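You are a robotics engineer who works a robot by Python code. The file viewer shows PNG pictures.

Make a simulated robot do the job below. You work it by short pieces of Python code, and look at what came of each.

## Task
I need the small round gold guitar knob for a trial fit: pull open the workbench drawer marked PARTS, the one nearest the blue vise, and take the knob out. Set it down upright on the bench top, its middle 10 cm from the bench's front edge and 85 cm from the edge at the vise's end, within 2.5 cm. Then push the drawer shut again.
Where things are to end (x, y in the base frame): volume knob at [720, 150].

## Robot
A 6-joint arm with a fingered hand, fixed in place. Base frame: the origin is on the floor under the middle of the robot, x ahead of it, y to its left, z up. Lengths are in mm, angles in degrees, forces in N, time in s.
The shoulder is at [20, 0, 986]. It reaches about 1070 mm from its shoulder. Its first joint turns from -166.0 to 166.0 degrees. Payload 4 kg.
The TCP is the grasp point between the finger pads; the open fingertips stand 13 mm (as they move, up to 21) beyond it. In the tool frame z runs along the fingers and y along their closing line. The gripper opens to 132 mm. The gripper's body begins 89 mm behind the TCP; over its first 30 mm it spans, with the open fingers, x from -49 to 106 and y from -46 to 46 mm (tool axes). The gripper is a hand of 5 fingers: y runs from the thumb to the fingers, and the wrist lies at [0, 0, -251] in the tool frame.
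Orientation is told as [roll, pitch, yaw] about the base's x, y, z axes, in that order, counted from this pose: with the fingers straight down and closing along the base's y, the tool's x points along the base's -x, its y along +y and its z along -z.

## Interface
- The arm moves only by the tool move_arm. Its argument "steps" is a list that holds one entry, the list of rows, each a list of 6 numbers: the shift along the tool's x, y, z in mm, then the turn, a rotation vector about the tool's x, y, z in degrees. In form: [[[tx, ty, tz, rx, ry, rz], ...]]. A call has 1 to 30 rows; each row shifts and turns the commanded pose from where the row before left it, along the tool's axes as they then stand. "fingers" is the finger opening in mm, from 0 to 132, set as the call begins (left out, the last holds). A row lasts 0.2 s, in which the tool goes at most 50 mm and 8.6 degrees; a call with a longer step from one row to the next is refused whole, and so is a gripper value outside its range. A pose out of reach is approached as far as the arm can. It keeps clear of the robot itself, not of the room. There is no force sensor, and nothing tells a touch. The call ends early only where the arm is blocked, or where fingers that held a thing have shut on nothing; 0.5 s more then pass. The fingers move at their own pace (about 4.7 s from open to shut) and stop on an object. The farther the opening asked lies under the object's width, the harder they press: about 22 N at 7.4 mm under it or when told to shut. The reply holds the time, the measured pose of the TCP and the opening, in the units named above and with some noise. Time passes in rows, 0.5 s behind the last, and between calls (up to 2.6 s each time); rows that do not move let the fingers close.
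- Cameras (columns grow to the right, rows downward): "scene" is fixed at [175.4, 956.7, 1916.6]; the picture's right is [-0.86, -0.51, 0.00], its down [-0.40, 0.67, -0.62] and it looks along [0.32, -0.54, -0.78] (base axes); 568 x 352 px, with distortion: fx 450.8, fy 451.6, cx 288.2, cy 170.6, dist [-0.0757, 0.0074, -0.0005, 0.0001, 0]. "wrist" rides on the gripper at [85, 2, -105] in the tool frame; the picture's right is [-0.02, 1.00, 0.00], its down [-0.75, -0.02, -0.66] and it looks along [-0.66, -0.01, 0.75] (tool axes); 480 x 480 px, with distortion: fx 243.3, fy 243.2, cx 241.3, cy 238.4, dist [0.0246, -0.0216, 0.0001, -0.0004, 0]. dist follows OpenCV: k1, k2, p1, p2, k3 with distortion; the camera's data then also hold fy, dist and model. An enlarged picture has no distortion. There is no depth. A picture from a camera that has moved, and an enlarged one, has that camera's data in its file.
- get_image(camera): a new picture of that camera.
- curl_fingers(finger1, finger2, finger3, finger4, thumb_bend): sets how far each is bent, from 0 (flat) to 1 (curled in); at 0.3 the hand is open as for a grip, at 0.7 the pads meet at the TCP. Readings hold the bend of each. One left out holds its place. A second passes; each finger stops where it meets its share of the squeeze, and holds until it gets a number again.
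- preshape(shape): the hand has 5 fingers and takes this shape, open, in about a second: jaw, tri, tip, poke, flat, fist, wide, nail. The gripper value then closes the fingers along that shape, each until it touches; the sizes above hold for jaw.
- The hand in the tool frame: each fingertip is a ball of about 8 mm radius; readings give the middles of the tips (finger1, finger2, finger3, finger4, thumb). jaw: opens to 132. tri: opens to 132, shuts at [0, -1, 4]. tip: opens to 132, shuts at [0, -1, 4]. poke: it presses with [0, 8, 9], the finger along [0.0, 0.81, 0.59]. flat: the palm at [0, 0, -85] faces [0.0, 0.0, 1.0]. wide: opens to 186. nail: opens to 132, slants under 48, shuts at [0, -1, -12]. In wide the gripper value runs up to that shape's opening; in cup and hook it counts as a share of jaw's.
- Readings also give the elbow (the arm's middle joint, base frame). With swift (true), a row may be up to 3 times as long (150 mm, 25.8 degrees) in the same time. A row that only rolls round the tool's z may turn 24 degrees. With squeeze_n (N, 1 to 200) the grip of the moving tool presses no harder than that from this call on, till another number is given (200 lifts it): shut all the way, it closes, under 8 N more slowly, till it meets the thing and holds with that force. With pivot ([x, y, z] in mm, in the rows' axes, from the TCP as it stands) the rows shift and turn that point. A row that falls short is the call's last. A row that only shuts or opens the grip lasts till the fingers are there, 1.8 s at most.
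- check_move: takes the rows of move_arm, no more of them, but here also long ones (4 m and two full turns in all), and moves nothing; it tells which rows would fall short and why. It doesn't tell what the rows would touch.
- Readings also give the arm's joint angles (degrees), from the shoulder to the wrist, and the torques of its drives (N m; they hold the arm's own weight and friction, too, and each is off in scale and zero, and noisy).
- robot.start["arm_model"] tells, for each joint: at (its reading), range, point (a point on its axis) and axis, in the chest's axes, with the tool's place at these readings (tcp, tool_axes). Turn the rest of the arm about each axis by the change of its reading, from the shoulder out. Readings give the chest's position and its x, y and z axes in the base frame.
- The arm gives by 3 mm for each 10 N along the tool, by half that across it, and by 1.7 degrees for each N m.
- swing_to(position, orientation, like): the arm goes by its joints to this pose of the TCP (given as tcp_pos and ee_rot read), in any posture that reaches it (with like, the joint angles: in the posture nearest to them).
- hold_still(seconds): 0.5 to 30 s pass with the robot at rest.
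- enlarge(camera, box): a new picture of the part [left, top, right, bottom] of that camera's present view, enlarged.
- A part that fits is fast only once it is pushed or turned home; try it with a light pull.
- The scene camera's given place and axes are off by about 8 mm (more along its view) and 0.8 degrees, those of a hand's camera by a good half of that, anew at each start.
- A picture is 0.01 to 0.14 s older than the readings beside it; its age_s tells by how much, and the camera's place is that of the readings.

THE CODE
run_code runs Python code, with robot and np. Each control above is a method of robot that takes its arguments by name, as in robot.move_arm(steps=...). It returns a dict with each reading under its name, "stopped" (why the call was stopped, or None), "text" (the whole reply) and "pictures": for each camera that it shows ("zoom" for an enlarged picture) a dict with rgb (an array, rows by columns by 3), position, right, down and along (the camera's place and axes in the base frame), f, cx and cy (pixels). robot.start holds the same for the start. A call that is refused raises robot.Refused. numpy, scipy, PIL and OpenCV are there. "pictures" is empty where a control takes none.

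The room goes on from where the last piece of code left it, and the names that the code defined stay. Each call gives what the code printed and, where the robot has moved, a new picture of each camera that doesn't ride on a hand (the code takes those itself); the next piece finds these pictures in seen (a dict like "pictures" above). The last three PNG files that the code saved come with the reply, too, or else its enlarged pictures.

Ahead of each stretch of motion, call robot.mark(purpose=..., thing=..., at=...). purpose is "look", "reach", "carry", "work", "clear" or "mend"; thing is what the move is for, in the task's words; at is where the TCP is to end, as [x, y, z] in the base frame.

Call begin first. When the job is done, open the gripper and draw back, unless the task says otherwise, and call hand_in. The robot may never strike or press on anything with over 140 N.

Request:
begin()

```text
The code runs in /workdir/runs/start0.
t: 0.0
tcp_pos: [397.3, 143.6, 1136.5]
ee_rot: [0.0, 0.1, 0.0]
grip_width: 132.1
shape: jaw
bend: [0.3, 0.3, 0.3, 0.3, 0.3]
fingertips: [[34.5, 74.4, 5.7], [12.2, 73.9, 5.1], [-11.8, 74.3, 4.5], [-34.6, 73.8, 5.2], [-0.4, -76.8, 2.7]]
joint angles: [-21.0, 0.9, 0.0, 103.7, 0.0, 75.4, -69.0]
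joint torques: [0.16, -13.31, 1.67, -9.88, -0.05, -0.05, 0.06]
elbow: [63.7, 18.1, 1440.1]
chest position: [-0.5, 0.7, 985.5]
chest axes: [[1.0, 0.0, 0.0], [0.0, 1.0, 0.0], [0.0, 0.0, 1.0]]
at 0 s; pictures: scene
```

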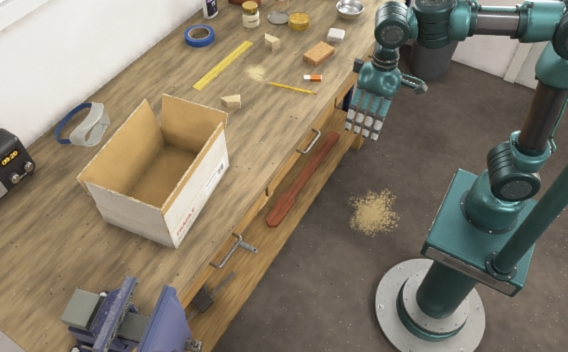

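```python
from PIL import Image
import json
s=robot.start
print({k:v for k,v in s.items() if k not in('pictures',)})
print({k:v for k,v in s['pictures']['scene'].items() if k!='rgb'})
w=robot.get_image(camera='wrist')
print({k:v for k,v in w['pictures']['wrist'].items() if k!='rgb'})
Image.fromarray(w['pictures']['wrist']['rgb']).resize((960,960),Image.LANCZOS).save('w0.png')
sc=robot.get_image(camera='scene')
Image.fromarray(sc['pictures']['scene']['rgb']).resize((1704,1056),Image.LANCZOS).save('s0.png')
z=robot.enlarge(camera='scene',box=[150,170,330,350])
print({k:(v if k!='rgb' else v.shape) for k,v in z['pictures']['zoom'].items()})
Image.fromarray(z['pictures']['zoom']['rgb']).save('z0.png')
```

```text
{'stopped': None, 'text': 't: 0.0\ntcp_pos: [397.3, 143.6, 1136.5]\nee_rot: [0.0, 0.1, 0.0]\ngrip_width: 132.1\nshape: jaw\nbend: [0.3, 0.3, 0.3, 0.3, 0.3]\nfingertips: [[34.5, 74.4, 5.7], [12.2, 73.9, 5.1], [-11.8, 74.3, 4.5], [-34.6, 73.8, 5.2], [-0.4, -76.8, 2.7]]\njoint angles: [-21.0, 0.9, 0.0, 103.7, 0.0, 75.4, -69.0]\njoint torques: [0.16, -13.31, 1.67, -9.88, -0.05, -0.05, 0.06]\nelbow: [63.7, 18.1, 1440.1]\nchest position: [-0.5, 0.7, 985.5]\nchest axes: [[1.0, 0.0, 0.0], [0.0, 1.0, 0.0], [0.0, 0.0, 1.0]]', 't': 0.0, 'tcp_pos': [397.3, 143.6, 1136.5], 'ee_rot': [0.0, 0.1, 0.0], 'grip_width': 132.1, 'shape': 'jaw', 'bend': [0.3, 0.3, 0.3, 0.3, 0.3], 'fingertips': [[34.5, 74.4, 5.7], [12.2, 73.9, 5.1], [-11.8, 74.3, 4.5], [-34.6, 73.8, 5.2], [-0.4, -76.8, 2.7]], 'joint angles': [-21.0, 0.9, 0.0, 103.7, 0.0, 75.4, -69.0], 'joint torques': [0.16, -13.31, 1.67, -9.88, -0.05, -0.05, 0.06], 'elbow': [63.7, 18.1, 1440.1], 'chest position': [-0.5, 0.7, 985.5], 'chest axes': [[1.0, 0.0, 0.0], [0.0, 1.0, 0.0], [0.0, 0.0, 1.0]], 'arm_model': {'at': [-20.96, 0.91, 0.0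, 103.72, 0.0, 75.37, -69.04], 'range': [[-164.0, 164.0], [-84.0, 118.0], [0.0, 0.0], [2.0, 147.0], [-84.0, 84.0], [-115.0, 115.0], [-172.0, 172.0]], 'point': [[20.0, 0.0, -176.1], [20.0, 0.0, 0.0], [22.0, 0.8, 136.4], [64.4, 17.0, 454.0], [320.8, 115.2, 424.1], [396.8, 144.3, 402.8], [396.8, 144.3, 332.8]], 'axis': [[0.0, 0.0, -1.0], [-0.3577, 0.9338, 0.0], [0.0, 0.0, 0.0], [-0.3577, 0.9338, 0.0], [-0.2359, -0.0904, -0.9676], [-0.3578, 0.9338, 0.0], [0.0, 0.0, -1.0]], 'slides': [False, False, False, False, False, False, False], 'tcp': [396.8, 144.3, 151.5], 'tool_axes': [[-1.0, -0.0001, 0.0], [-0.0001, 1.0, 0.0], [0.0, 0.0, -1.0]]}}
{'position': array([ 175.4,  956.7, 1916.6]), 'right': array([-0.8612, -0.5083,  0.    ]), 'down': array([-0.3976,  0.6736, -0.623 ]), 'along': array([ 0.3167, -0.5365, -0.7822]), 'f': 450.8, 'cx': 288.2, 'cy': 170.6, 'fy': 451.6, 'dist': array([-0.0757,  0.0074, -0.0005,  0.0001,  0.    ]), 'model': 'radial', 'age_s': 0.111}
{'position': array([ 310. ,  146.1, 1241.5]), 'right': array([2.010e-02, 9.998e-01, 6.000e-04]), 'down': array([ 0.7528, -0.0156,  0.6581]), 'along': array([ 0.6579, -0.0127, -0.753 ]), 'f': 243.3, 'cx': 241.3, 'cy': 238.4, 'fy': 243.2, 'dist': array([ 0.0246, -0.0216,  0.0001, -0.0004,  0.    ]), 'model': 'radial', 'age_s': 0.121}
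{'position': array([ 175.4,  956.7, 1916.6]), 'right': array([-0.8612, -0.5083,  0.    ]), 'down': array([-0.3976,  0.6736, -0.623 ]), 'along': array([ 0.3167, -0.5365, -0.7822]), 'f': 862.8, 'cx': 378.3, 'cy': 1.1, 'age_s': 0.111, 'rgb': (351, 568, 3)}
at 0 s; pictures: w0.png, s0.png, z0.png
```

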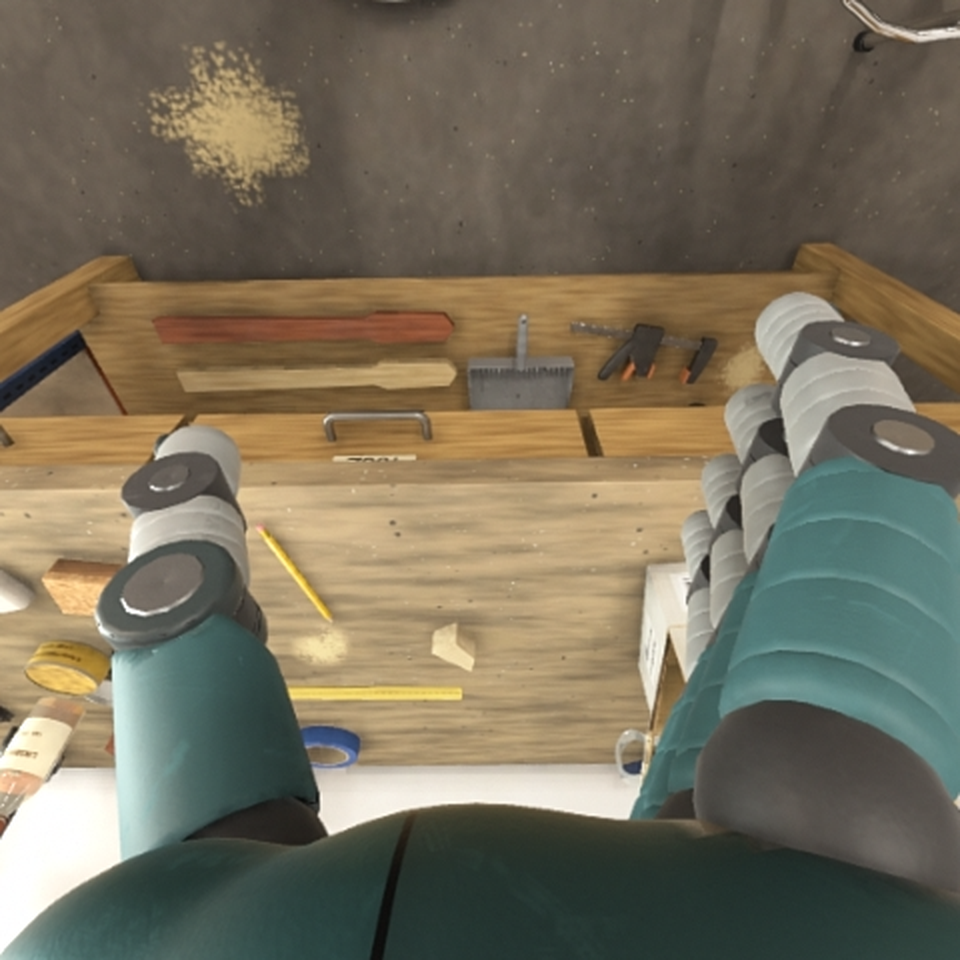

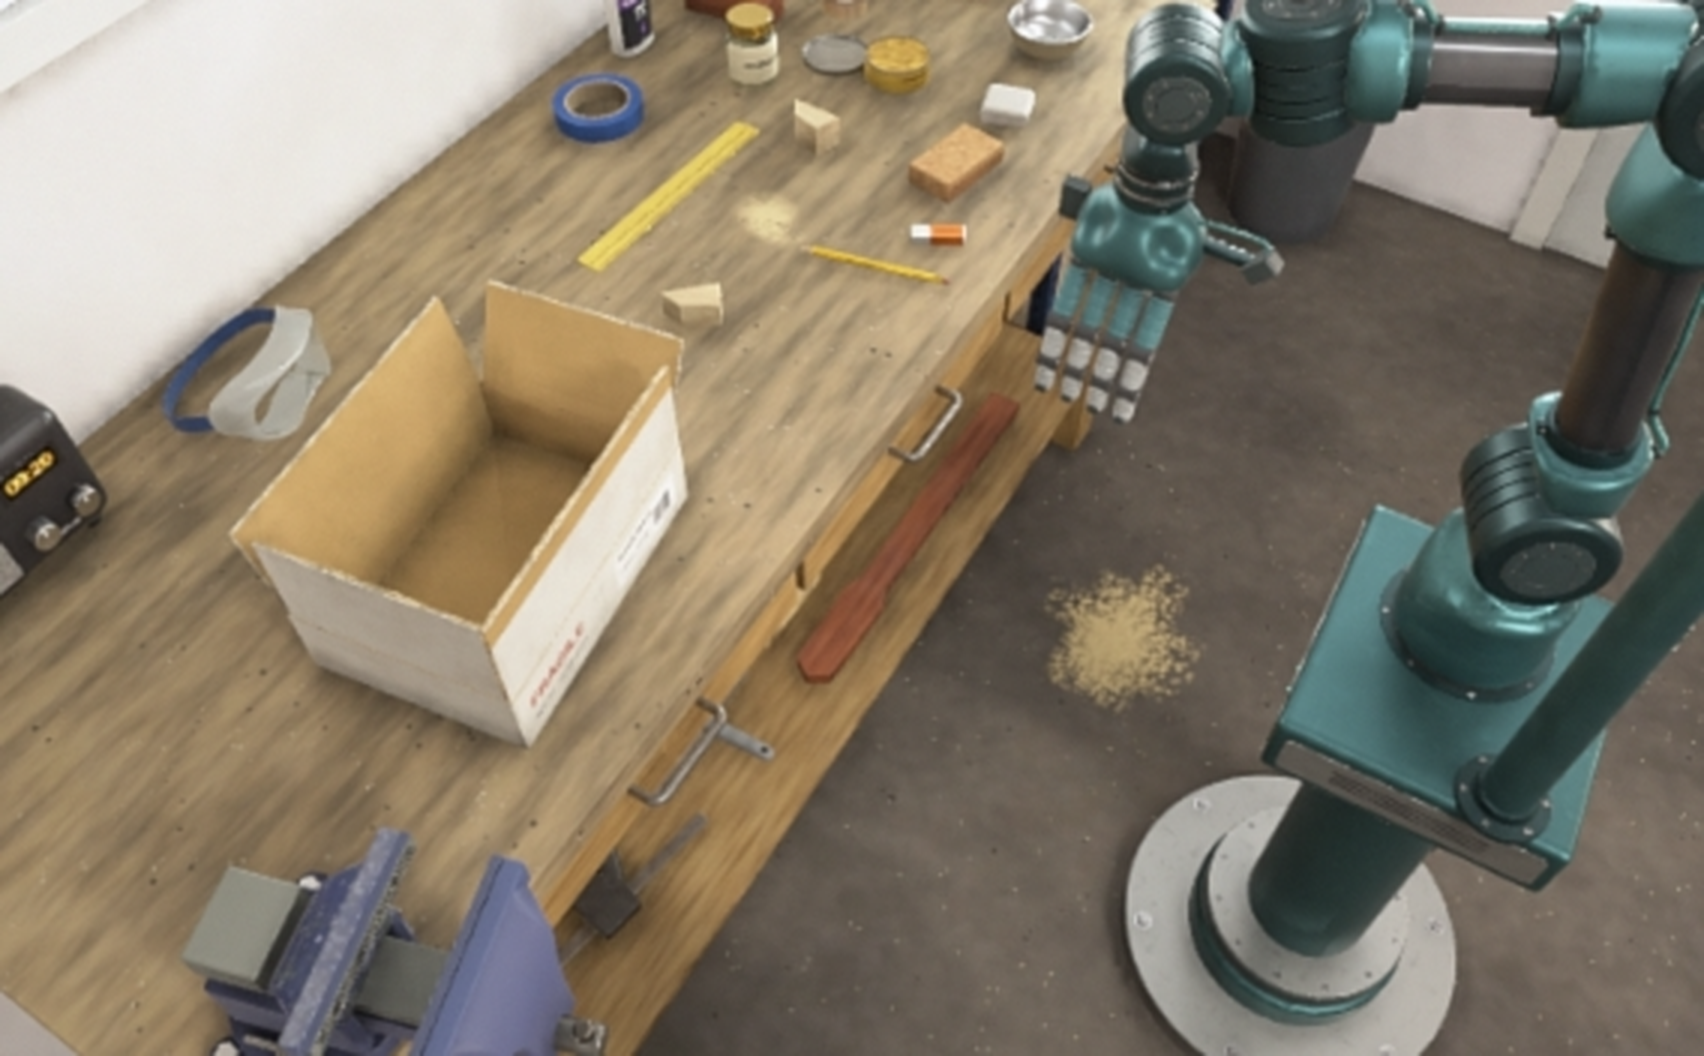

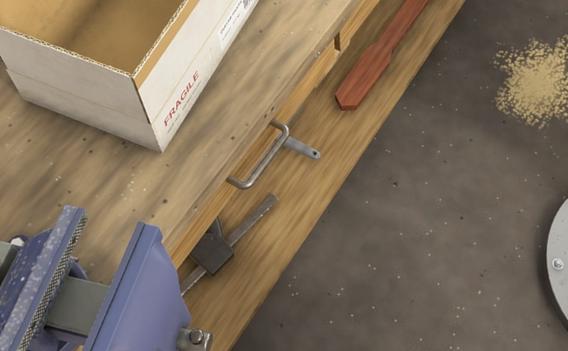

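```python
import cv2
def ray(p,u,v):
    if 'dist' in p:
        K=np.array([[p['f'],0,p['cx']],[0,p.get('fy',p['f']),p['cy']],[0,0,1]])
        x,y=cv2.undistortPoints(np.array([[[u,v]]],float),K,np.array(p['dist']))[0,0]
    else:
        x=(u-p['cx'])/p['f'];y=(v-p['cy'])/p['f']
    d=x*np.array(p['right'])+y*np.array(p['down'])+np.array(p['along'])
    return np.array(p['position'],float),d/np.linalg.norm(d)
def tri(*rs):
    A=np.zeros((3,3));b=np.zeros(3)
    for o,d in rs:
        M=np.eye(3)-np.outer(d,d);A+=M;b+=M@o
    X=np.linalg.solve(A,b)
    return X,[float(np.linalg.norm(np.cross(X-o,d))) for o,d in rs]
def hit(p,u,v,ax,val):
    o,d=ray(p,u,v);return o+d*(val-o[ax])/d[ax]
def proj(p,X):
    X=np.array(X,float)-p['position'];c=np.array([X@p['right'],X@p['down'],X@p['along']])
    if 'dist' in p:
        K=np.array([[p['f'],0,p['cx']],[0,p.get('fy',p['f']),p['cy']],[0,0,1]])
        return cv2.projectPoints(c[None],np.zeros(3),np.zeros(3),K,np.array(p['dist']))[0][0,0]
    return np.array([p['cx']+p['f']*c[0]/c[2],p['cy']+p['f']*c[1]/c[2]])
def zoom(cam,box,name=None,k=2):
    p=robot.enlarge(camera=cam,box=box)['pictures']['zoom']
    if name:
        im=Image.fromarray(p['rgb']);im.resize((im.width*k,im.height*k),Image.LANCZOS).save(name)
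    return p
np.set_printoptions(precision=1,suppress=True)
zs1=zoom('scene',[262,112,356,170],'a.png')
zs2=zoom('scene',[182,222,276,280],'b.png')
zw1=zoom('wrist',[145,180,235,270],'c.png')
W0=w['pictures']['wrist'];S0=sc['pictures']['scene']
```

```text
at 0 s; pictures: a.png, b.png, c.png
```

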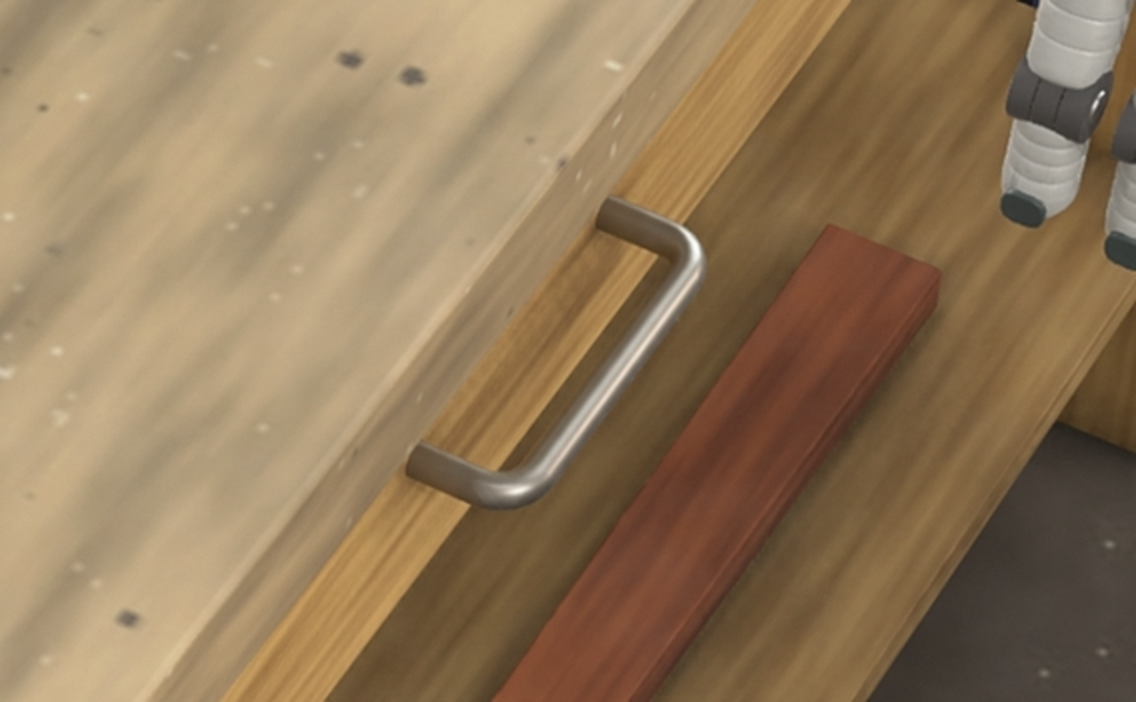

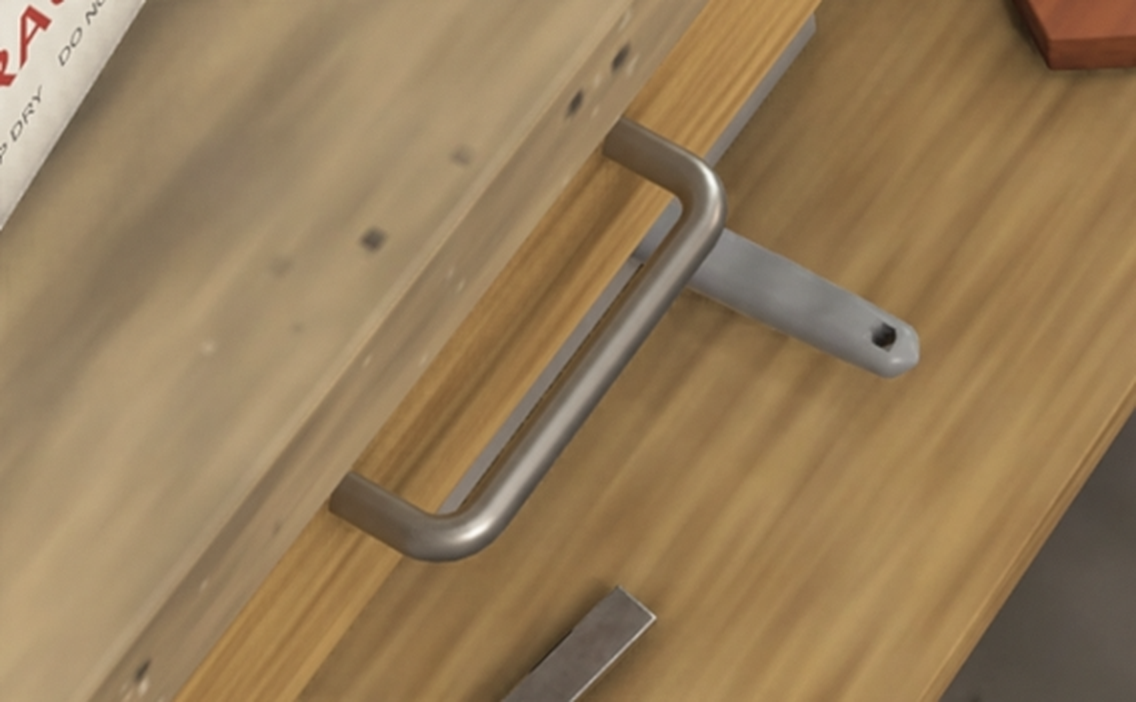

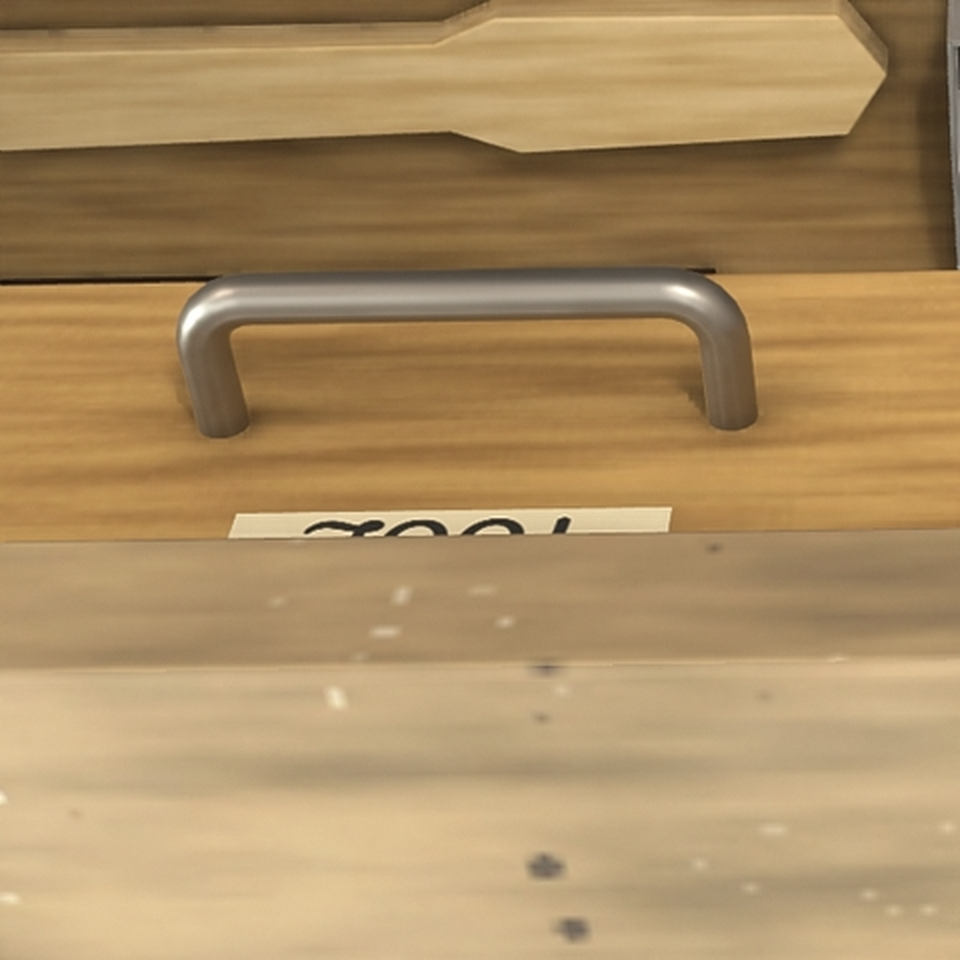

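```python
def R2(p,u,v,k=2): return ray(p,(u+.5)/k-.5,(v+.5)/k-.5)
pairs={'spot1':((412,76),(545,866)),'spot2':((349,59),(573,929)),'edge spot':((562,162),(545,667)),
'footA':((606,213),(224,425)),'footB':((416,459),(733,418)),'cornerA':((703,247),(196,300)),'cornerB':((516,504),(724,291)),'white':((613,66),(335,697))}
for k,(a,b) in pairs.items(): print(k,*tri(R2(zs1,*a),R2(zw1,*b)))
print('pencil',tri(R2(S0,948,281,3),R2(W0,258,527)), tri(R2(S0,803,248,3),R2(W0,332,622)))
print('ruler',tri(R2(S0,597,270,3),R2(W0,462,687)))
print('box corner',tri(R2(S0,687,497,3),R2(W0,647,565)))
print('dustpan hole',tri(R2(zs2,884,335),R2(W0,524,320)))
```

```text
spot1 [684.9  43.8 880.9] [2.314155621184185, 2.3141556211841694]
spot2 [702.5  47.3 881.7] [2.520673232332414, 2.5206732323322028]
edge spot [635.3  49.9 877.8] [1.3564147457162292, 1.3564147457162574]
footA [669.4 -47.4 753.2] [1.7081156269091418, 1.70811562690936]
footB [665.1  72.2 761.4] [0.4598914616545527, 0.4598914616547441]
cornerA [636.  -46.9 754.2] [0.3691424196502342, 0.3691424196504635]
cornerB [631.8  73.  761. ] [0.6009029544460712, 0.6009029544460599]
white [642.2   9.2 876.7] [2.3042682074303826, 2.3042682074304697]
pencil (array([ 690.1, -101. ,  876.9]), [4.580652584738273, 4.580652584738198]) (array([856.6, -55.3, 887.9]), [5.172260471174945, 5.172260471174829])
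ruler (array([1036.1,  101.3,  890.5]), [2.77466878097586, 2.774668780976112])
box corner (array([752.8, 323.8, 889.6]), [0.6131085485410503, 0.6131085485409681])
dustpan hole (array([765.3, 227.5, 201.7]), [6.0295700589417915, 6.029570058941763])
at 0 s; pictures: none, as the robot has not moved
```

```python
zs3=zoom('scene',[320,90,414,148],'a.png')
zs4=zoom('scene',[0,235,188,351],'b.png')
zs5=zoom('scene',[340,235,528,351],'c.png')
```

```text
at 0 s; pictures: a.png, b.png, c.png
```

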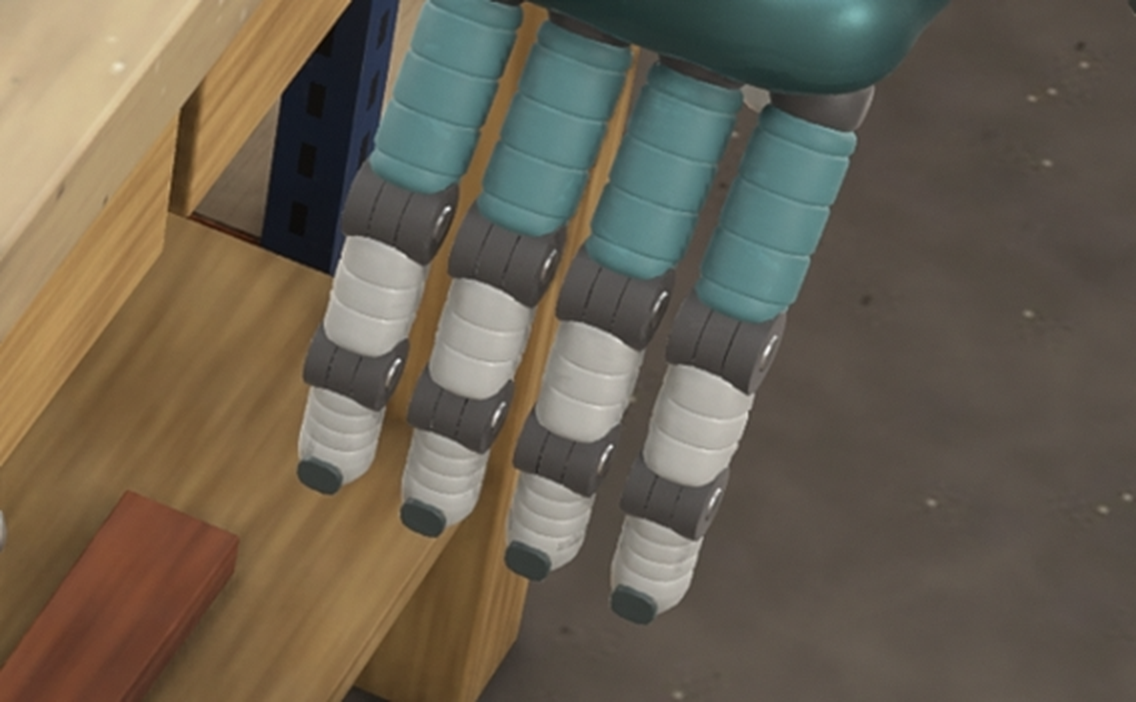

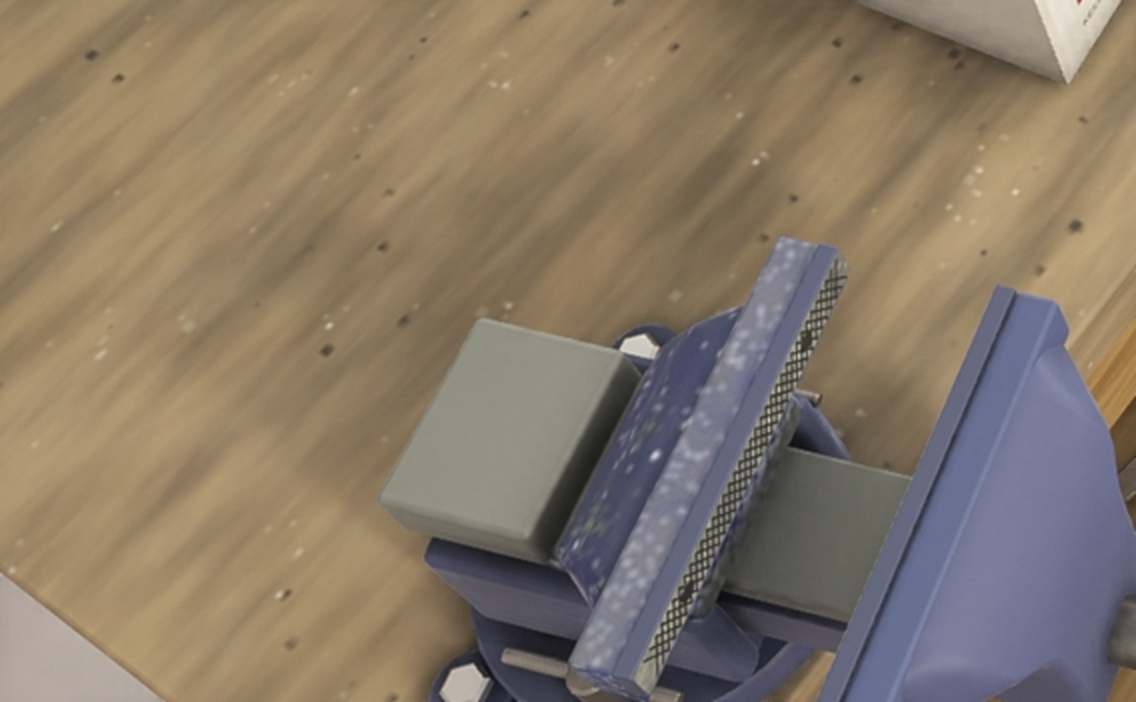

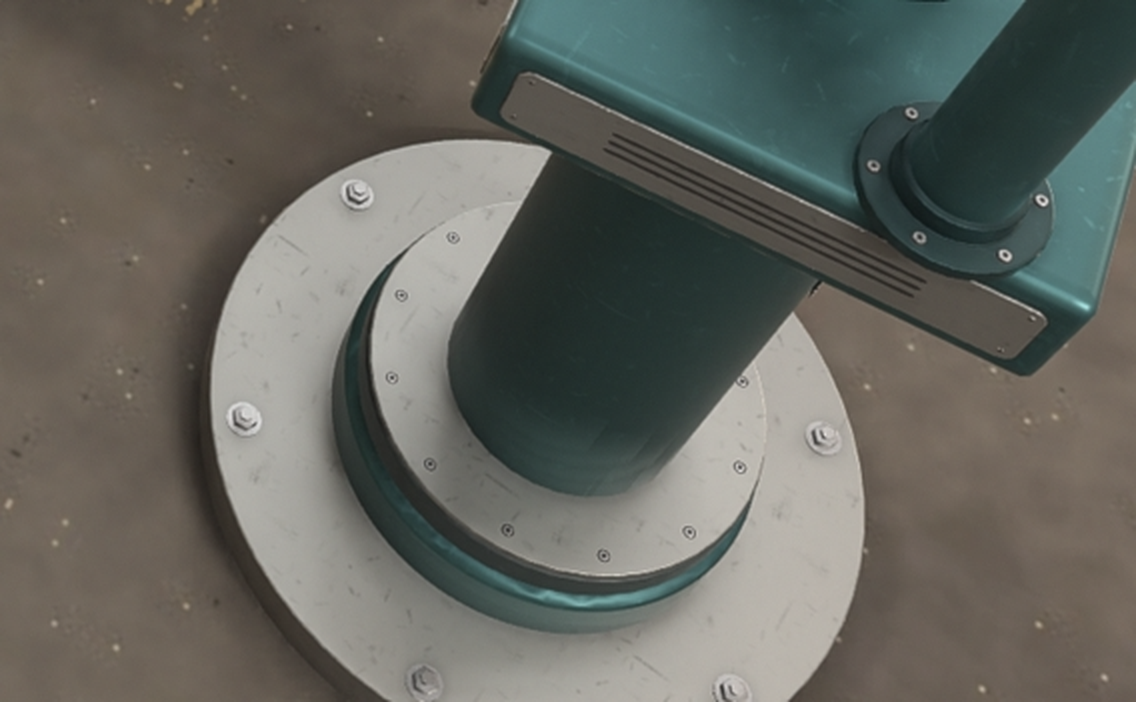

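```python
from scipy.spatial.transform import Rotation as Rot
from scipy.optimize import least_squares
R0=np.diag([-1.,1,-1])
def Rof(rpy): return Rot.from_euler('xyz',rpy,degrees=True).as_matrix()@R0
def rpyof(R): return Rot.from_matrix(R@R0).as_euler('xyz',degrees=True)
Rs=R0.copy();Ps=np.array([396.9,144.1,1137.2])
def corrS(r,c): return r[0]+c[:3],Rot.from_rotvec(c[3:6],degrees=True).apply(r[1])
def corrW(r,c,R): return r[0]+R@c[:3],Rot.from_rotvec(R@c[3:6],degrees=True).apply(r[1])
def hitr(r,ax,val): return r[0]+r[1]*(val-r[0][ax])/r[1][ax]
tips=[((655,580),[35,74,5]),((549,538),[11.7,74,5]),((443,495),[-11.7,74,5]),((338,452),[-35,74,5])]
bolts=[(357,195),(244,420),(424,683),(732,692),None,(823,439)]
for b in bolts:
    if b: print(hitr(R2(zs5,*b),2,30))
for uv,t in tips: print(hitr(R2(zs3,*uv),2,1132),Ps+Rs@t)
toppairs=[(R2(zs1,*pairs[k][0]),R2(zw1,*pairs[k][1])) for k in('spot1','spot2','white')]+[(R2(S0,597,270,3),R2(W0,462,687)),(R2(S0,687,497,3),R2(W0,647,565))]
edgeS=[R2(zs1,562,162),R2(zs1,697,0),R2(zs1,148,700),R2(zs1,390,378)]
edgeW=[R2(zw1,0,672),R2(zw1,545,664),R2(zw1,958,657),R2(W0,690,481),R2(W0,20,491)]
endS=[R2(zs4,0,573),R2(zs4,165,700)]
def res(x,pr=False):
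    cs=x[:6];cw=x[6:12];h,hx,hz,hy1,hy2,hl,fx,br,bz=x[12:21]
    r=list(cs[:3]/6)+list(cs[3:]/.6)+list(cw[:3]/3)+list(cw[3:]/.35)+[(bz-30)/15]
    for uv,t in tips:
        X=Ps+Rs@t;r+=list((hitr(corrS(R2(zs3,*uv),cs),2,X[2])-X)[:2]/2.5)
    for i,b in enumerate(bolts):
        if b:
            a=np.radians(-30+60*i);r+=list((hitr(corrS(R2(zs5,*b),cs),2,bz)[:2]-br*np.array([np.cos(a),np.sin(a)]))/2)
    for i,(a,b) in enumerate(toppairs): r+=list((hitr(corrS(a,cs),2,h)-hitr(corrW(b,cw,Rs),2,h))[:2]/(.7 if i<3 else 4))
    for a in edgeS: r.append((hitr(corrS(a,cs),2,h)[0]-620)/1.5)
    for a in edgeW: r.append((hitr(corrW(a,cw,Rs),2,h)[0]-620)/1.5)
    for a in endS: r.append((hitr(corrS(a,cs),2,h)[1]-1000)/2)
    for rr,y in [(corrS(R2(zs1,606,213),cs),hy1-hl/2),(corrS(R2(zs1,416,459),cs),hy1+hl/2),(corrW(R2(zw1,224,425),cw,Rs),hy1-hl/2),(corrW(R2(zw1,733,418),cw,Rs),hy1+hl/2),(corrS(R2(zs2,613,134),cs),hy2-hl/2),(corrS(R2(zs2,340,490),cs),hy2+hl/2)]:
        r+=list((hitr(rr,2,hz)[:2]-[fx,y])/[2,1])
    for rr in [corrS(R2(zs1,620,372),cs),corrW(R2(zw1,460,296),cw,Rs),corrS(R2(zs2,595,378),cs)]:
        r.append((hitr(rr,2,hz)[0]-hx)/.7)
    return np.array(r)
sol=least_squares(res,np.r_[np.zeros(12),900,615,780,20,500,120,650,200,30])
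print(np.round(sol.x,2).tolist());print(sol.fun)
print(np.sqrt(np.diag(np.linalg.inv(sol.jac.T@sol.jac))))
```

```text
[ 202.9 -106.5   30. ]
[207.3 109.2  30. ]
[ 22.8 221.2  30. ]
[-165.6  117.2   30. ]
[-170.3  -96.7   30. ]
[ 367.2  229.6 1132. ] [ 361.9  218.1 1132.2]
[ 389.9  229.9 1132. ] [ 385.2  218.1 1132.2]
[ 413.1  229.9 1132. ] [ 408.6  218.1 1132.2]
[ 436.4  229.8 1132. ] [ 431.9  218.1 1132.2]
[-18.06, -29.0, -35.82, -1.04, 0.32, 2.13, -6.21, 2.32, -5.13, -0.34, 0.72, -0.52, 899.54, 606.84, 798.22, 32.78, 502.58, 107.16, 638.87, 189.87, 100.69]
[ -3.   -4.8  -6.   -1.7   0.5   3.5  -2.1   0.8  -1.7  -1.    2.1  -1.5
   4.7   1.3  -0.5   0.8  -0.    0.4   0.4   0.1   0.7  23.7 -10.9  21.9
  -2.1  14.4   0.6   8.8  -5.4 -72.2  34.1   0.5  -0.9  -0.4  -0.1   4.1
  -0.7  -1.3   1.5  -3.1  -1.4   2.1   2.9  -4.9  -0.1   0.2   0.   -0.3
  -0.2   1.   -6.8  -8.9   5.9   1.4   3.7   1.3   0.6  -1.9   0.5  -0.8
  -4.1   0.4  -6.6  -0.4  14.2   2.2 -16.4]
[2.2 4.1 2.1 0.2 0.1 0.1 1.7 2.3 2.3 0.2 0.2 0.2 2.2 1.2 3.3 2.7 1.8 0.9
 1.5 1.  5.9]
at 0 s; pictures: none, as the robot has not moved
```

```python
bolts=[(357,195),(244,420),(424,683),(732,692),(823,439)]
sol=least_squares(res,np.r_[np.zeros(12),900,615,780,20,500,120,650,200,30],loss='soft_l1')
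print(np.round(sol.x,2).tolist());print(sol.fun)
print(np.sqrt(np.diag(np.linalg.inv(sol.jac.T@sol.jac))))
solA=sol
bolts=[]
sol=least_squares(res,np.r_[np.zeros(12),900,615,780,20,500,120,650,200,30],loss='soft_l1')
print(np.round(sol.x,2).tolist());print(sol.fun)
```

```text
[4.14, -4.24, 5.83, -0.19, 0.73, 0.0, -1.67, -1.21, 3.1, 0.06, 0.47, 0.04, 889.82, 616.32, 774.17, 16.8, 504.1, 111.48, 649.75, 214.39, 49.33]
[ 0.7 -0.7  1.  -0.3  1.2  0.  -0.6 -0.4  1.   0.2  1.3  0.1  1.3  0.3
 -0.3  0.1 -0.   0.1  0.1  0.1  0.2 -1.3 -2.   0.9 -1.8  1.9 -0.1  0.7
  1.1 -1.7  1.5 -0.3 -0.5 -0.7 -0.2  0.4  0.5  0.  -0.1 -0.1 -0.5  0.8
 -0.4 -0.3  1.2 -0.5 -0.5 -0.6 -0.1 -0.3  0.6  0.2  0.   0.7  0.1 -0.3
 -0.2 -0.9 -0.   0.4  0.1  0.1 -0.  -0.1  0.5  0.3 -1.2]
[2.6 5.8 2.6 0.3 0.1 0.1 2.  2.6 3.2 0.2 0.3 0.2 3.  1.4 4.2 3.3 2.1 1.1
 1.7 1.6 8.9]
[-2.02, 1.81, 2.37, -0.44, 0.16, -0.18, -2.21, -0.33, 0.94, 0.05, 0.06, 0.05, 897.3, 617.65, 782.15, 18.52, 505.47, 111.2, 651.13, 202.37, 30.0]
[-0.3  0.3  0.4 -0.7  0.3 -0.3 -0.7 -0.1  0.3  0.1  0.2  0.1  0.   0.2
 -0.1  0.   0.   0.   0.   0.1 -0.  -0.2 -0.4 -0.5 -0.3  0.3  0.7  0.
 -0.8  0.  -0.1  0.8 -0.5 -0.   1.3 -0.5 -0.4 -0.5  0.1 -0.2  0.1 -0.2
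 -0.1  0.4 -0.  -0.1 -0.3 -0.5 -0.1  0.2  0.3  0.1  0.2 -0.1  0.1  0.3
 -0.5]
at 0 s; pictures: none, as the robot has not moved
```

```python
am=robot.start['arm_model'];AT=np.array(am['at']);RG=np.array(am['range']);CH=np.array([0,0,985.7])
def fk(q,pts=False):
    R=np.eye(3);t=np.zeros(3);P=[]
    for i in range(7):
        a=np.array(am['axis'][i]);p=np.array(am['point'][i]);P.append(R@p+t+CH)
        if not a.any(): continue
        Ri=Rot.from_rotvec(a/np.linalg.norm(a)*(q[i]-AT[i]),degrees=True).as_matrix()
        t=R@(p-Ri@p)+t;R=R@Ri
    out=(R@np.array(am['tcp'])+t+CH,R@np.array(am['tool_axes']).T)
    return out+(P,) if pts else out
IDX=[0,1,3,4,5,6]
def ik(p,R,q0):
    def f(x):
        q=np.zeros(7);q[IDX]=x;P,Q=fk(q);return np.r_[P-p,5*Rot.from_matrix(R.T@Q).as_rotvec(degrees=True)]
    s=least_squares(f,np.clip(np.array(q0,float)[IDX],RG[IDX,0]+.01,RG[IDX,1]-.01),bounds=(RG[IDX,0],RG[IDX,1]))
    q=np.zeros(7);q[IDX]=s.x;return q,np.linalg.norm(s.fun)
def Rh(tilt,up=1,yaw=0):
    t=np.radians(tilt);z=np.array([np.cos(t),0,-np.sin(t)]);y=up*np.array([np.sin(t),0,np.cos(t)])
    return Rot.from_euler('z',yaw,degrees=True).as_matrix()@np.c_[np.cross(y,z),y,z]
for up in(1,-1):
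  for tilt in(0,15,30):
    q=AT
    for x in(627,550,450,380,320):
        q,e=ik(np.array([x,505,780]),Rh(tilt,up),q);P=fk(q,True)[2]
        print(up,tilt,x,q,round(e,1),P[3],P[4],P[5])
CS=(sol.x[:6]+solA.x[:6])/2
for nm,uv,z in[('vise jaw near',(1055,302),1060),('jaw',(1000,288),1060),('fixed',(780,238),1060),('fixed2',(570,668),1060),('screw',(1130,630),970)]:
    print(nm,hitr(corrS(R2(zs4,*uv),CS),2,z))
print(hitr(corrS(R2(S0,605,1040,3),CS),2,970))
for uv in[(528,745),(687,497),(318,665)]: print('box',hitr(corrS(R2(S0,*uv,3),CS),2,895))
for uv in[(680,343),(490,285),(485,632)]: print('boxtop',hitr(corrS(R2(S0,*uv,3),CS),2,1060))
```

```text
1 0 627 [-62.5  79.6   0.   75.8  77.8 -24.8  62.7] 0.0 [ 229.9  403.1 1027.9] [299.4 536.5 796.2] [375.7 505.  780. ]
1 0 550 [-69.4  78.1   0.   85.7  84.  -19.7  72.7] 0.2 [ 179.2  424.4 1039.7] [219.6 532.2 788.6] [298.7 505.  780.1]
1 0 450 [-79.1  74.1   0.   96.8  84.  -10.2  80. ] 21.7 [ 104.5  440.3 1071.4] [120.1 521.8 807.9] [202.5 507.3 799.3]
1 0 380 [-86.8  72.6   0.  102.4  84.   -2.9  84.8] 28.7 [  44.6  445.3 1082.9] [ 48.1 509.  814.1] [131.7 505.1 805.4]
1 0 320 [-93.8  72.2   0.  105.6  84.    3.5  88.2] 30.8 [  -9.6  444.2 1086.6] [-12.9 495.1 815.2] [ 70.5 500.9 806.4]
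1 15 627 [-61.1  69.8   0.   83.2  62.4 -17.4  54.8] 0.0 [ 233.1  385.6 1105. ] [310.5 525.6 879.8] [384.3 505.  845. ]
1 15 550 [-68.1  67.9   0.   92.7  67.9 -14.7  64.8] 0.0 [ 183.   405.  1119.2] [231.  524.4 874.9] [307.3 505.  845. ]
1 15 450 [-78.2  66.6   0.  101.8  72.8  -8.1  75.7] 0.0 [ 108.4  424.3 1129. ] [127.6 516.6 869.4] [207.3 505.  845. ]
1 15 380 [-85.9  66.2   0.  106.1  74.6  -1.9  81.5] 0.0 [  50.7  431.2 1132.5] [ 56.2 507.8 867.2] [137.3 505.  845. ]
1 15 320 [-92.7  66.    0.  108.2  75.3   4.1  85.1] 0.0 [  -0.7  431.2 1134. ] [ -3.9 499.  866.2] [ 77.3 505.  845. ]
1 30 627 [-58.   62.4   0.   84.7  47.7  -6.6  45.8] 0.0 [ 243.6  357.4 1160.7] [340.4 511.9 953.3] [409.4 505.  905.7]
1 30 550 [-64.7  59.6   0.   94.7  52.   -6.7  55.1] 0.0 [ 196.5  373.  1180.9] [262.8 513.1 952.3] [332.4 505.  905.7]
1 30 450 [-74.6  57.5   0.  104.3  56.8  -3.6  66.5] 0.0 [ 127.7  390.4 1196.3] [160.7 509.9 949.4] [232.4 505.  905.6]
1 30 380 [-82.2  56.6   0.  109.   59.1   0.6  73.7] 0.0 [  74.8  398.2 1202.1] [ 89.4 504.2 947.5] [162.4 505.  905.6]
1 30 320 [-89.   56.3   0.  111.6  60.4   5.2  78.9] 0.0 [  27.3  400.4 1204.8] [ 29.1 497.6 946.3] [102.4 505.  905.7]
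-1 0 627 [ -62.5   79.6    0.    75.8   77.8  -24.8 -117.3] 0.0 [ 229.9  403.1 1027.9] [299.4 536.5 796.2] [375.7 505.  780. ]
-1 0 550 [ -69.4   78.1    0.    85.7   84.   -19.7 -107.3] 0.2 [ 179.2  424.4 1039.7] [219.6 532.2 788.6] [298.7 505.  780.1]
-1 0 450 [ -79.1   74.1    0.    96.8   84.   -10.2 -100. ] 21.7 [ 104.5  440.3 1071.4] [120.1 521.8 807.9] [202.5 507.3 799.3]
-1 0 380 [-86.8  72.6   0.  102.4  84.   -2.9 -95.2] 28.7 [  44.6  445.3 1082.9] [ 48.1 509.  814.1] [131.7 505.1 805.4]
-1 0 320 [-93.8  72.2   0.  105.6  84.    3.5 -91.8] 30.8 [  -9.6  444.2 1086.6] [-12.9 495.1 815.2] [ 70.5 500.9 806.4]
-1 15 627 [ -61.1   69.8    0.    83.2   62.4  -17.4 -125.2] 0.0 [ 233.1  385.6 1105. ] [310.5 525.6 879.8] [384.3 505.  845. ]
-1 15 550 [ -68.1   67.9    0.    92.7   67.9  -14.7 -115.2] 0.0 [ 183.   405.  1119.2] [231.  524.4 874.9] [307.3 505.  845. ]
-1 15 450 [ -78.2   66.6    0.   101.8   72.8   -8.1 -104.3] 0.0 [ 108.4  424.3 1129. ] [127.6 516.6 869.4] [207.3 505.  845. ]
-1 15 380 [-85.9  66.2   0.  106.1  74.6  -1.9 -98.5] 0.0 [  50.7  431.2 1132.5] [ 56.2 507.8 867.2] [137.3 505.  845. ]
-1 15 320 [-92.7  66.    0.  108.2  75.3   4.1 -94.9] 0.0 [  -0.7  431.2 1134. ] [ -3.9 499.  866.2] [ 77.3 505.  845. ]
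-1 30 627 [ -58.    62.4    0.    84.7   47.7   -6.6 -134.2] 0.0 [ 243.6  357.4 1160.7] [340.4 511.9 953.3] [409.4 505.  905.6]
-1 30 550 [ -64.7   59.6    0.    94.7   52.    -6.7 -124.9] 0.0 [ 196.5  373.  1180.9] [262.8 513.1 952.3] [332.4 505.  905.6]
-1 30 450 [ -74.6   57.5    0.   104.3   56.8   -3.6 -113.5] 0.0 [ 127.7  390.4 1196.3] [160.7 509.9 949.4] [232.4 505.  905.6]
-1 30 380 [ -82.2   56.6    0.   109.    59.1    0.6 -106.3] 0.0 [  74.8  398.2 1202.1] [ 89.4 504.2 947.5] [162.4 505.  905.6]
-1 30 320 [ -89.    56.3    0.   111.6   60.4    5.2 -101.1] 0.0 [  27.3  400.4 1204.8] [ 29.1 497.6 946.3] [102.4 505.  905.6]
vise jaw near [ 562.7  740.7 1060. ]
jaw [ 583.   746.6 1060. ]
fixed [ 663.9  772.3 1060. ]
fixed2 [ 616.9  919.4 1060. ]
screw [498.5 802.8 970. ]
[471.7 792.  970. ]
box [702.4 612.7 895. ]
box [743.  317.9 895. ]
box [916.3 648.1 895. ]
boxtop [ 761.3  276.5 1060. ]
boxtop [ 961.6  304.8 1060. ]
boxtop [ 707.9  608.7 1060. ]
at 0 s; pictures: none, as the robot has not moved
```

```python
from scipy.spatial.transform import Slerp
from math import comb
cmdP=np.array([396.8,144.3,1137.2]);cmdR=R0.copy()
def bez(P,u):
    n=len(P)-1;return sum(comb(n,i)*((1-u)**(n-i)*u**i)[:,None]*np.array(P[i],float) for i in range(n+1))
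def plan(ctrl,R1=None,rwin=(0,1),vmax=42,wmax=7.8,ramp=2,Rfun=None):
    u=np.linspace(0,1,801);P=bez([cmdP]+list(ctrl),u)
    R1=cmdR if R1 is None else R1
    if Rfun is None:
        s=np.clip((u-rwin[0])/(rwin[1]-rwin[0]),0,1)
        if rwin!=(0,1): s=s*s*(3-2*s)
        Q=Slerp([0,1],Rot.from_matrix([cmdR,R1]))(s)
    else: Q=Rot.from_matrix([Rfun(a) for a in u])
    return timeit(P,Q,vmax,wmax,ramp)
def timeit(P,Q,vmax=42,wmax=7.8,ramp=2):
    c=np.r_[0,np.cumsum(np.maximum(np.linalg.norm(np.diff(P,axis=0),axis=1)/vmax,np.degrees((Q[:-1].inv()*Q[1:]).magnitude())/wmax)+1e-9)]
    n=1
    while True:
        wt=np.array([min(1,(i+1)/(ramp+1),(n-i)/(ramp+1)) for i in range(n)])
        if wt.sum()>=c[-1]: break
        n+=1
    tt=np.minimum(np.cumsum(wt)/wt.sum()*c[-1],c[-1]);sl=Slerp(c,Q)
    return [(np.array([np.interp(t,c,P[:,k]) for k in range(3)]),sl(t).as_matrix()) for t in tt]
def torows(poses):
    p,R=cmdP,cmdR;rows=[]
    for p1,R1 in poses:
        rows.append([float(a) for a in np.r_[R.T@(p1-p),Rot.from_matrix(R.T@R1).as_rotvec(degrees=True)]]);p,R=p1,R1
    return rows
last=robot.start
def go(poses,extra=0,**kw):
    global cmdP,cmdR,last
    rows=torows(poses)+[[0.]*6]*extra
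    last=robot.move_arm(steps=[rows],**kw)
    if poses: cmdP,cmdR=poses[-1]
    print(last['text']);print('stopped',last['stopped'],'cmd',cmdP,rpyof(cmdR),'rot err',Rot.from_matrix(Rof(last['ee_rot'])@cmdR.T).as_rotvec(degrees=True))
    return last
def wpic(name=None):
    p=robot.get_image(camera='wrist')['pictures']['wrist']
    if name: Image.fromarray(p['rgb']).resize((960,960),Image.LANCZOS).save(name)
    return p
RH=Rh(12,1)
ps=plan([[420,300,1030],[440,505,830],[555,505,794]],RH)
print(len(ps));chk=robot.check_move(steps=[torows(ps)]);print(chk['text'])
q=AT
for p,R in ps:
    q,e=ik(p,R,q);print(p,q,round(e,1))
```

```text
17
every row is in reach
fingertips at the last pose, as now bent (base frame): [[575.0, 540.0, 865.0], [575.0, 517.0, 865.0], [575.0, 493.0, 865.0], [575.0, 470.0, 865.0], [542.0, 505.0, 719.0]]
[ 398.4  154.9 1129.8] [-21.3   0.8   0.  105.1  -2.5  72.3 -64.6] 0.0
[ 401.5  176.6 1114.2] [-22.7   0.6   0.  108.   -4.8  65.9 -57.8] 0.0
[ 406.2  209.3 1089.4] [-25.9   0.8   0.  112.5  -4.9  55.4 -49.7] 0.0
[ 411.1  241.5 1063.9] [-29.9   1.6   0.  116.8  -3.1  44.6 -42.6] 0.0
[ 416.3  273.1 1037.7] [-34.4   3.4   0.  120.8  -0.3  33.4 -35.5] 0.0
[ 422.   304.2 1011. ] [-39.2   6.2   0.  124.1   3.4  22.1 -27.9] 0.0
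[428.5 334.8 983.9] [-44.3  10.1   0.  126.6   7.9  10.9 -19.4] 0.0
[436.1 364.7 956.3] [-49.4  15.3   0.  128.1  13.6   0.3  -9.6] 0.0
[445.  393.6 928.6] [-54.5  21.6   0.  128.3  20.6  -9.    1.7] 0.0
[455.2 420.3 902.1] [-59.   28.7   0.  126.9  28.8 -16.1  14. ] 0.0
[467.  444.2 877.2] [-62.9  36.1   0.  124.1  37.6 -20.5  26.6] 0.0
[480.4 464.8 854.4] [-65.7  43.5   0.  119.9  46.2 -22.2  38.3] 0.0
[495.8 481.7 834.2] [-67.6  50.6   0.  114.3  53.9 -22.   48.2] 0.0
[513.2 494.3 817.1] [-68.5  57.1   0.  107.7  60.4 -20.5  55.9] 0.0
[532.9 502.3 803.5] [-68.6  63.    0.  100.2  66.  -18.3  61.5] 0.0
[547.3 504.7 796.7] [-68.3  66.6   0.   94.9  69.2 -16.7  64.2] 0.0
[555. 505. 794.] [-68.   68.3   0.   92.1  70.7 -15.9  65.3] 0.0
at 0 s; pictures: scene
```

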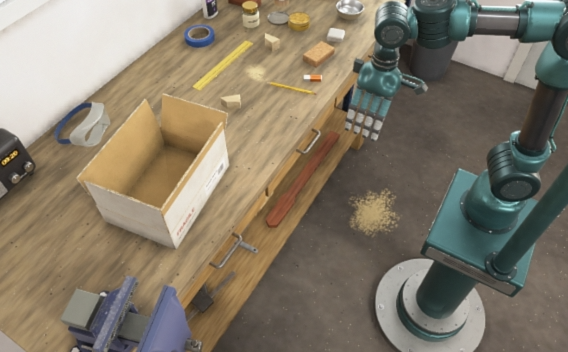

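```python
robot.mark(purpose='reach',thing='handle of the drawer marked PARTS',at=[620,505,780])
go(ps,fingers=40)
W1=wpic('a.png');P1,R1=cmdP.copy(),cmdR.copy()
print({k:np.round(v,4).tolist() for k,v in W1.items() if k in('position','right','down','along')})
zs6=zoom('scene',[195,220,309,290],'b.png')
```

```text
t: 3.9
tcp_pos: [555.5, 505.6, 793.2]
ee_rot: [78.0, 0.0, -89.8]
grip_width: 39.4
shape: jaw
bend: [0.58, 0.58, 0.58, 0.58, 0.58]
fingertips: [[34.5, 26.4, 5.6], [12.3, 27.0, 5.1], [-12.9, 26.5, 5.4], [-34.9, 26.8, 5.3], [0.4, -29.8, 2.7]]
joint angles: [-68.0, 68.4, 0.0, 92.1, 70.7, -16.2, 65.4]
joint torques: [-0.06, -35.46, 1.63, -4.68, 2.31, -0.66, 0.16]
elbow: [183.8, 402.8, 1118.7]
joints allow a turn about the tool's z of: [100.0, -230.0]
chest position: [-0.5, 0.7, 985.5]
chest axes: [[1.0, 0.0, 0.0], [0.0, 1.0, 0.0], [0.0, 0.0, 1.0]]
stopped None cmd [555. 505. 794.] [ 78.  -0. -90.] rot err [-0.   0.   0.2]
{'position': [453.1, 589.2, 816.6], 'right': [0.2067, -0.0206, 0.9782], 'down': [-0.6461, -0.7537, 0.1207], 'along': [0.7348, -0.6569, -0.1691]}
at 4 s; pictures: scene, a.png, b.png
```

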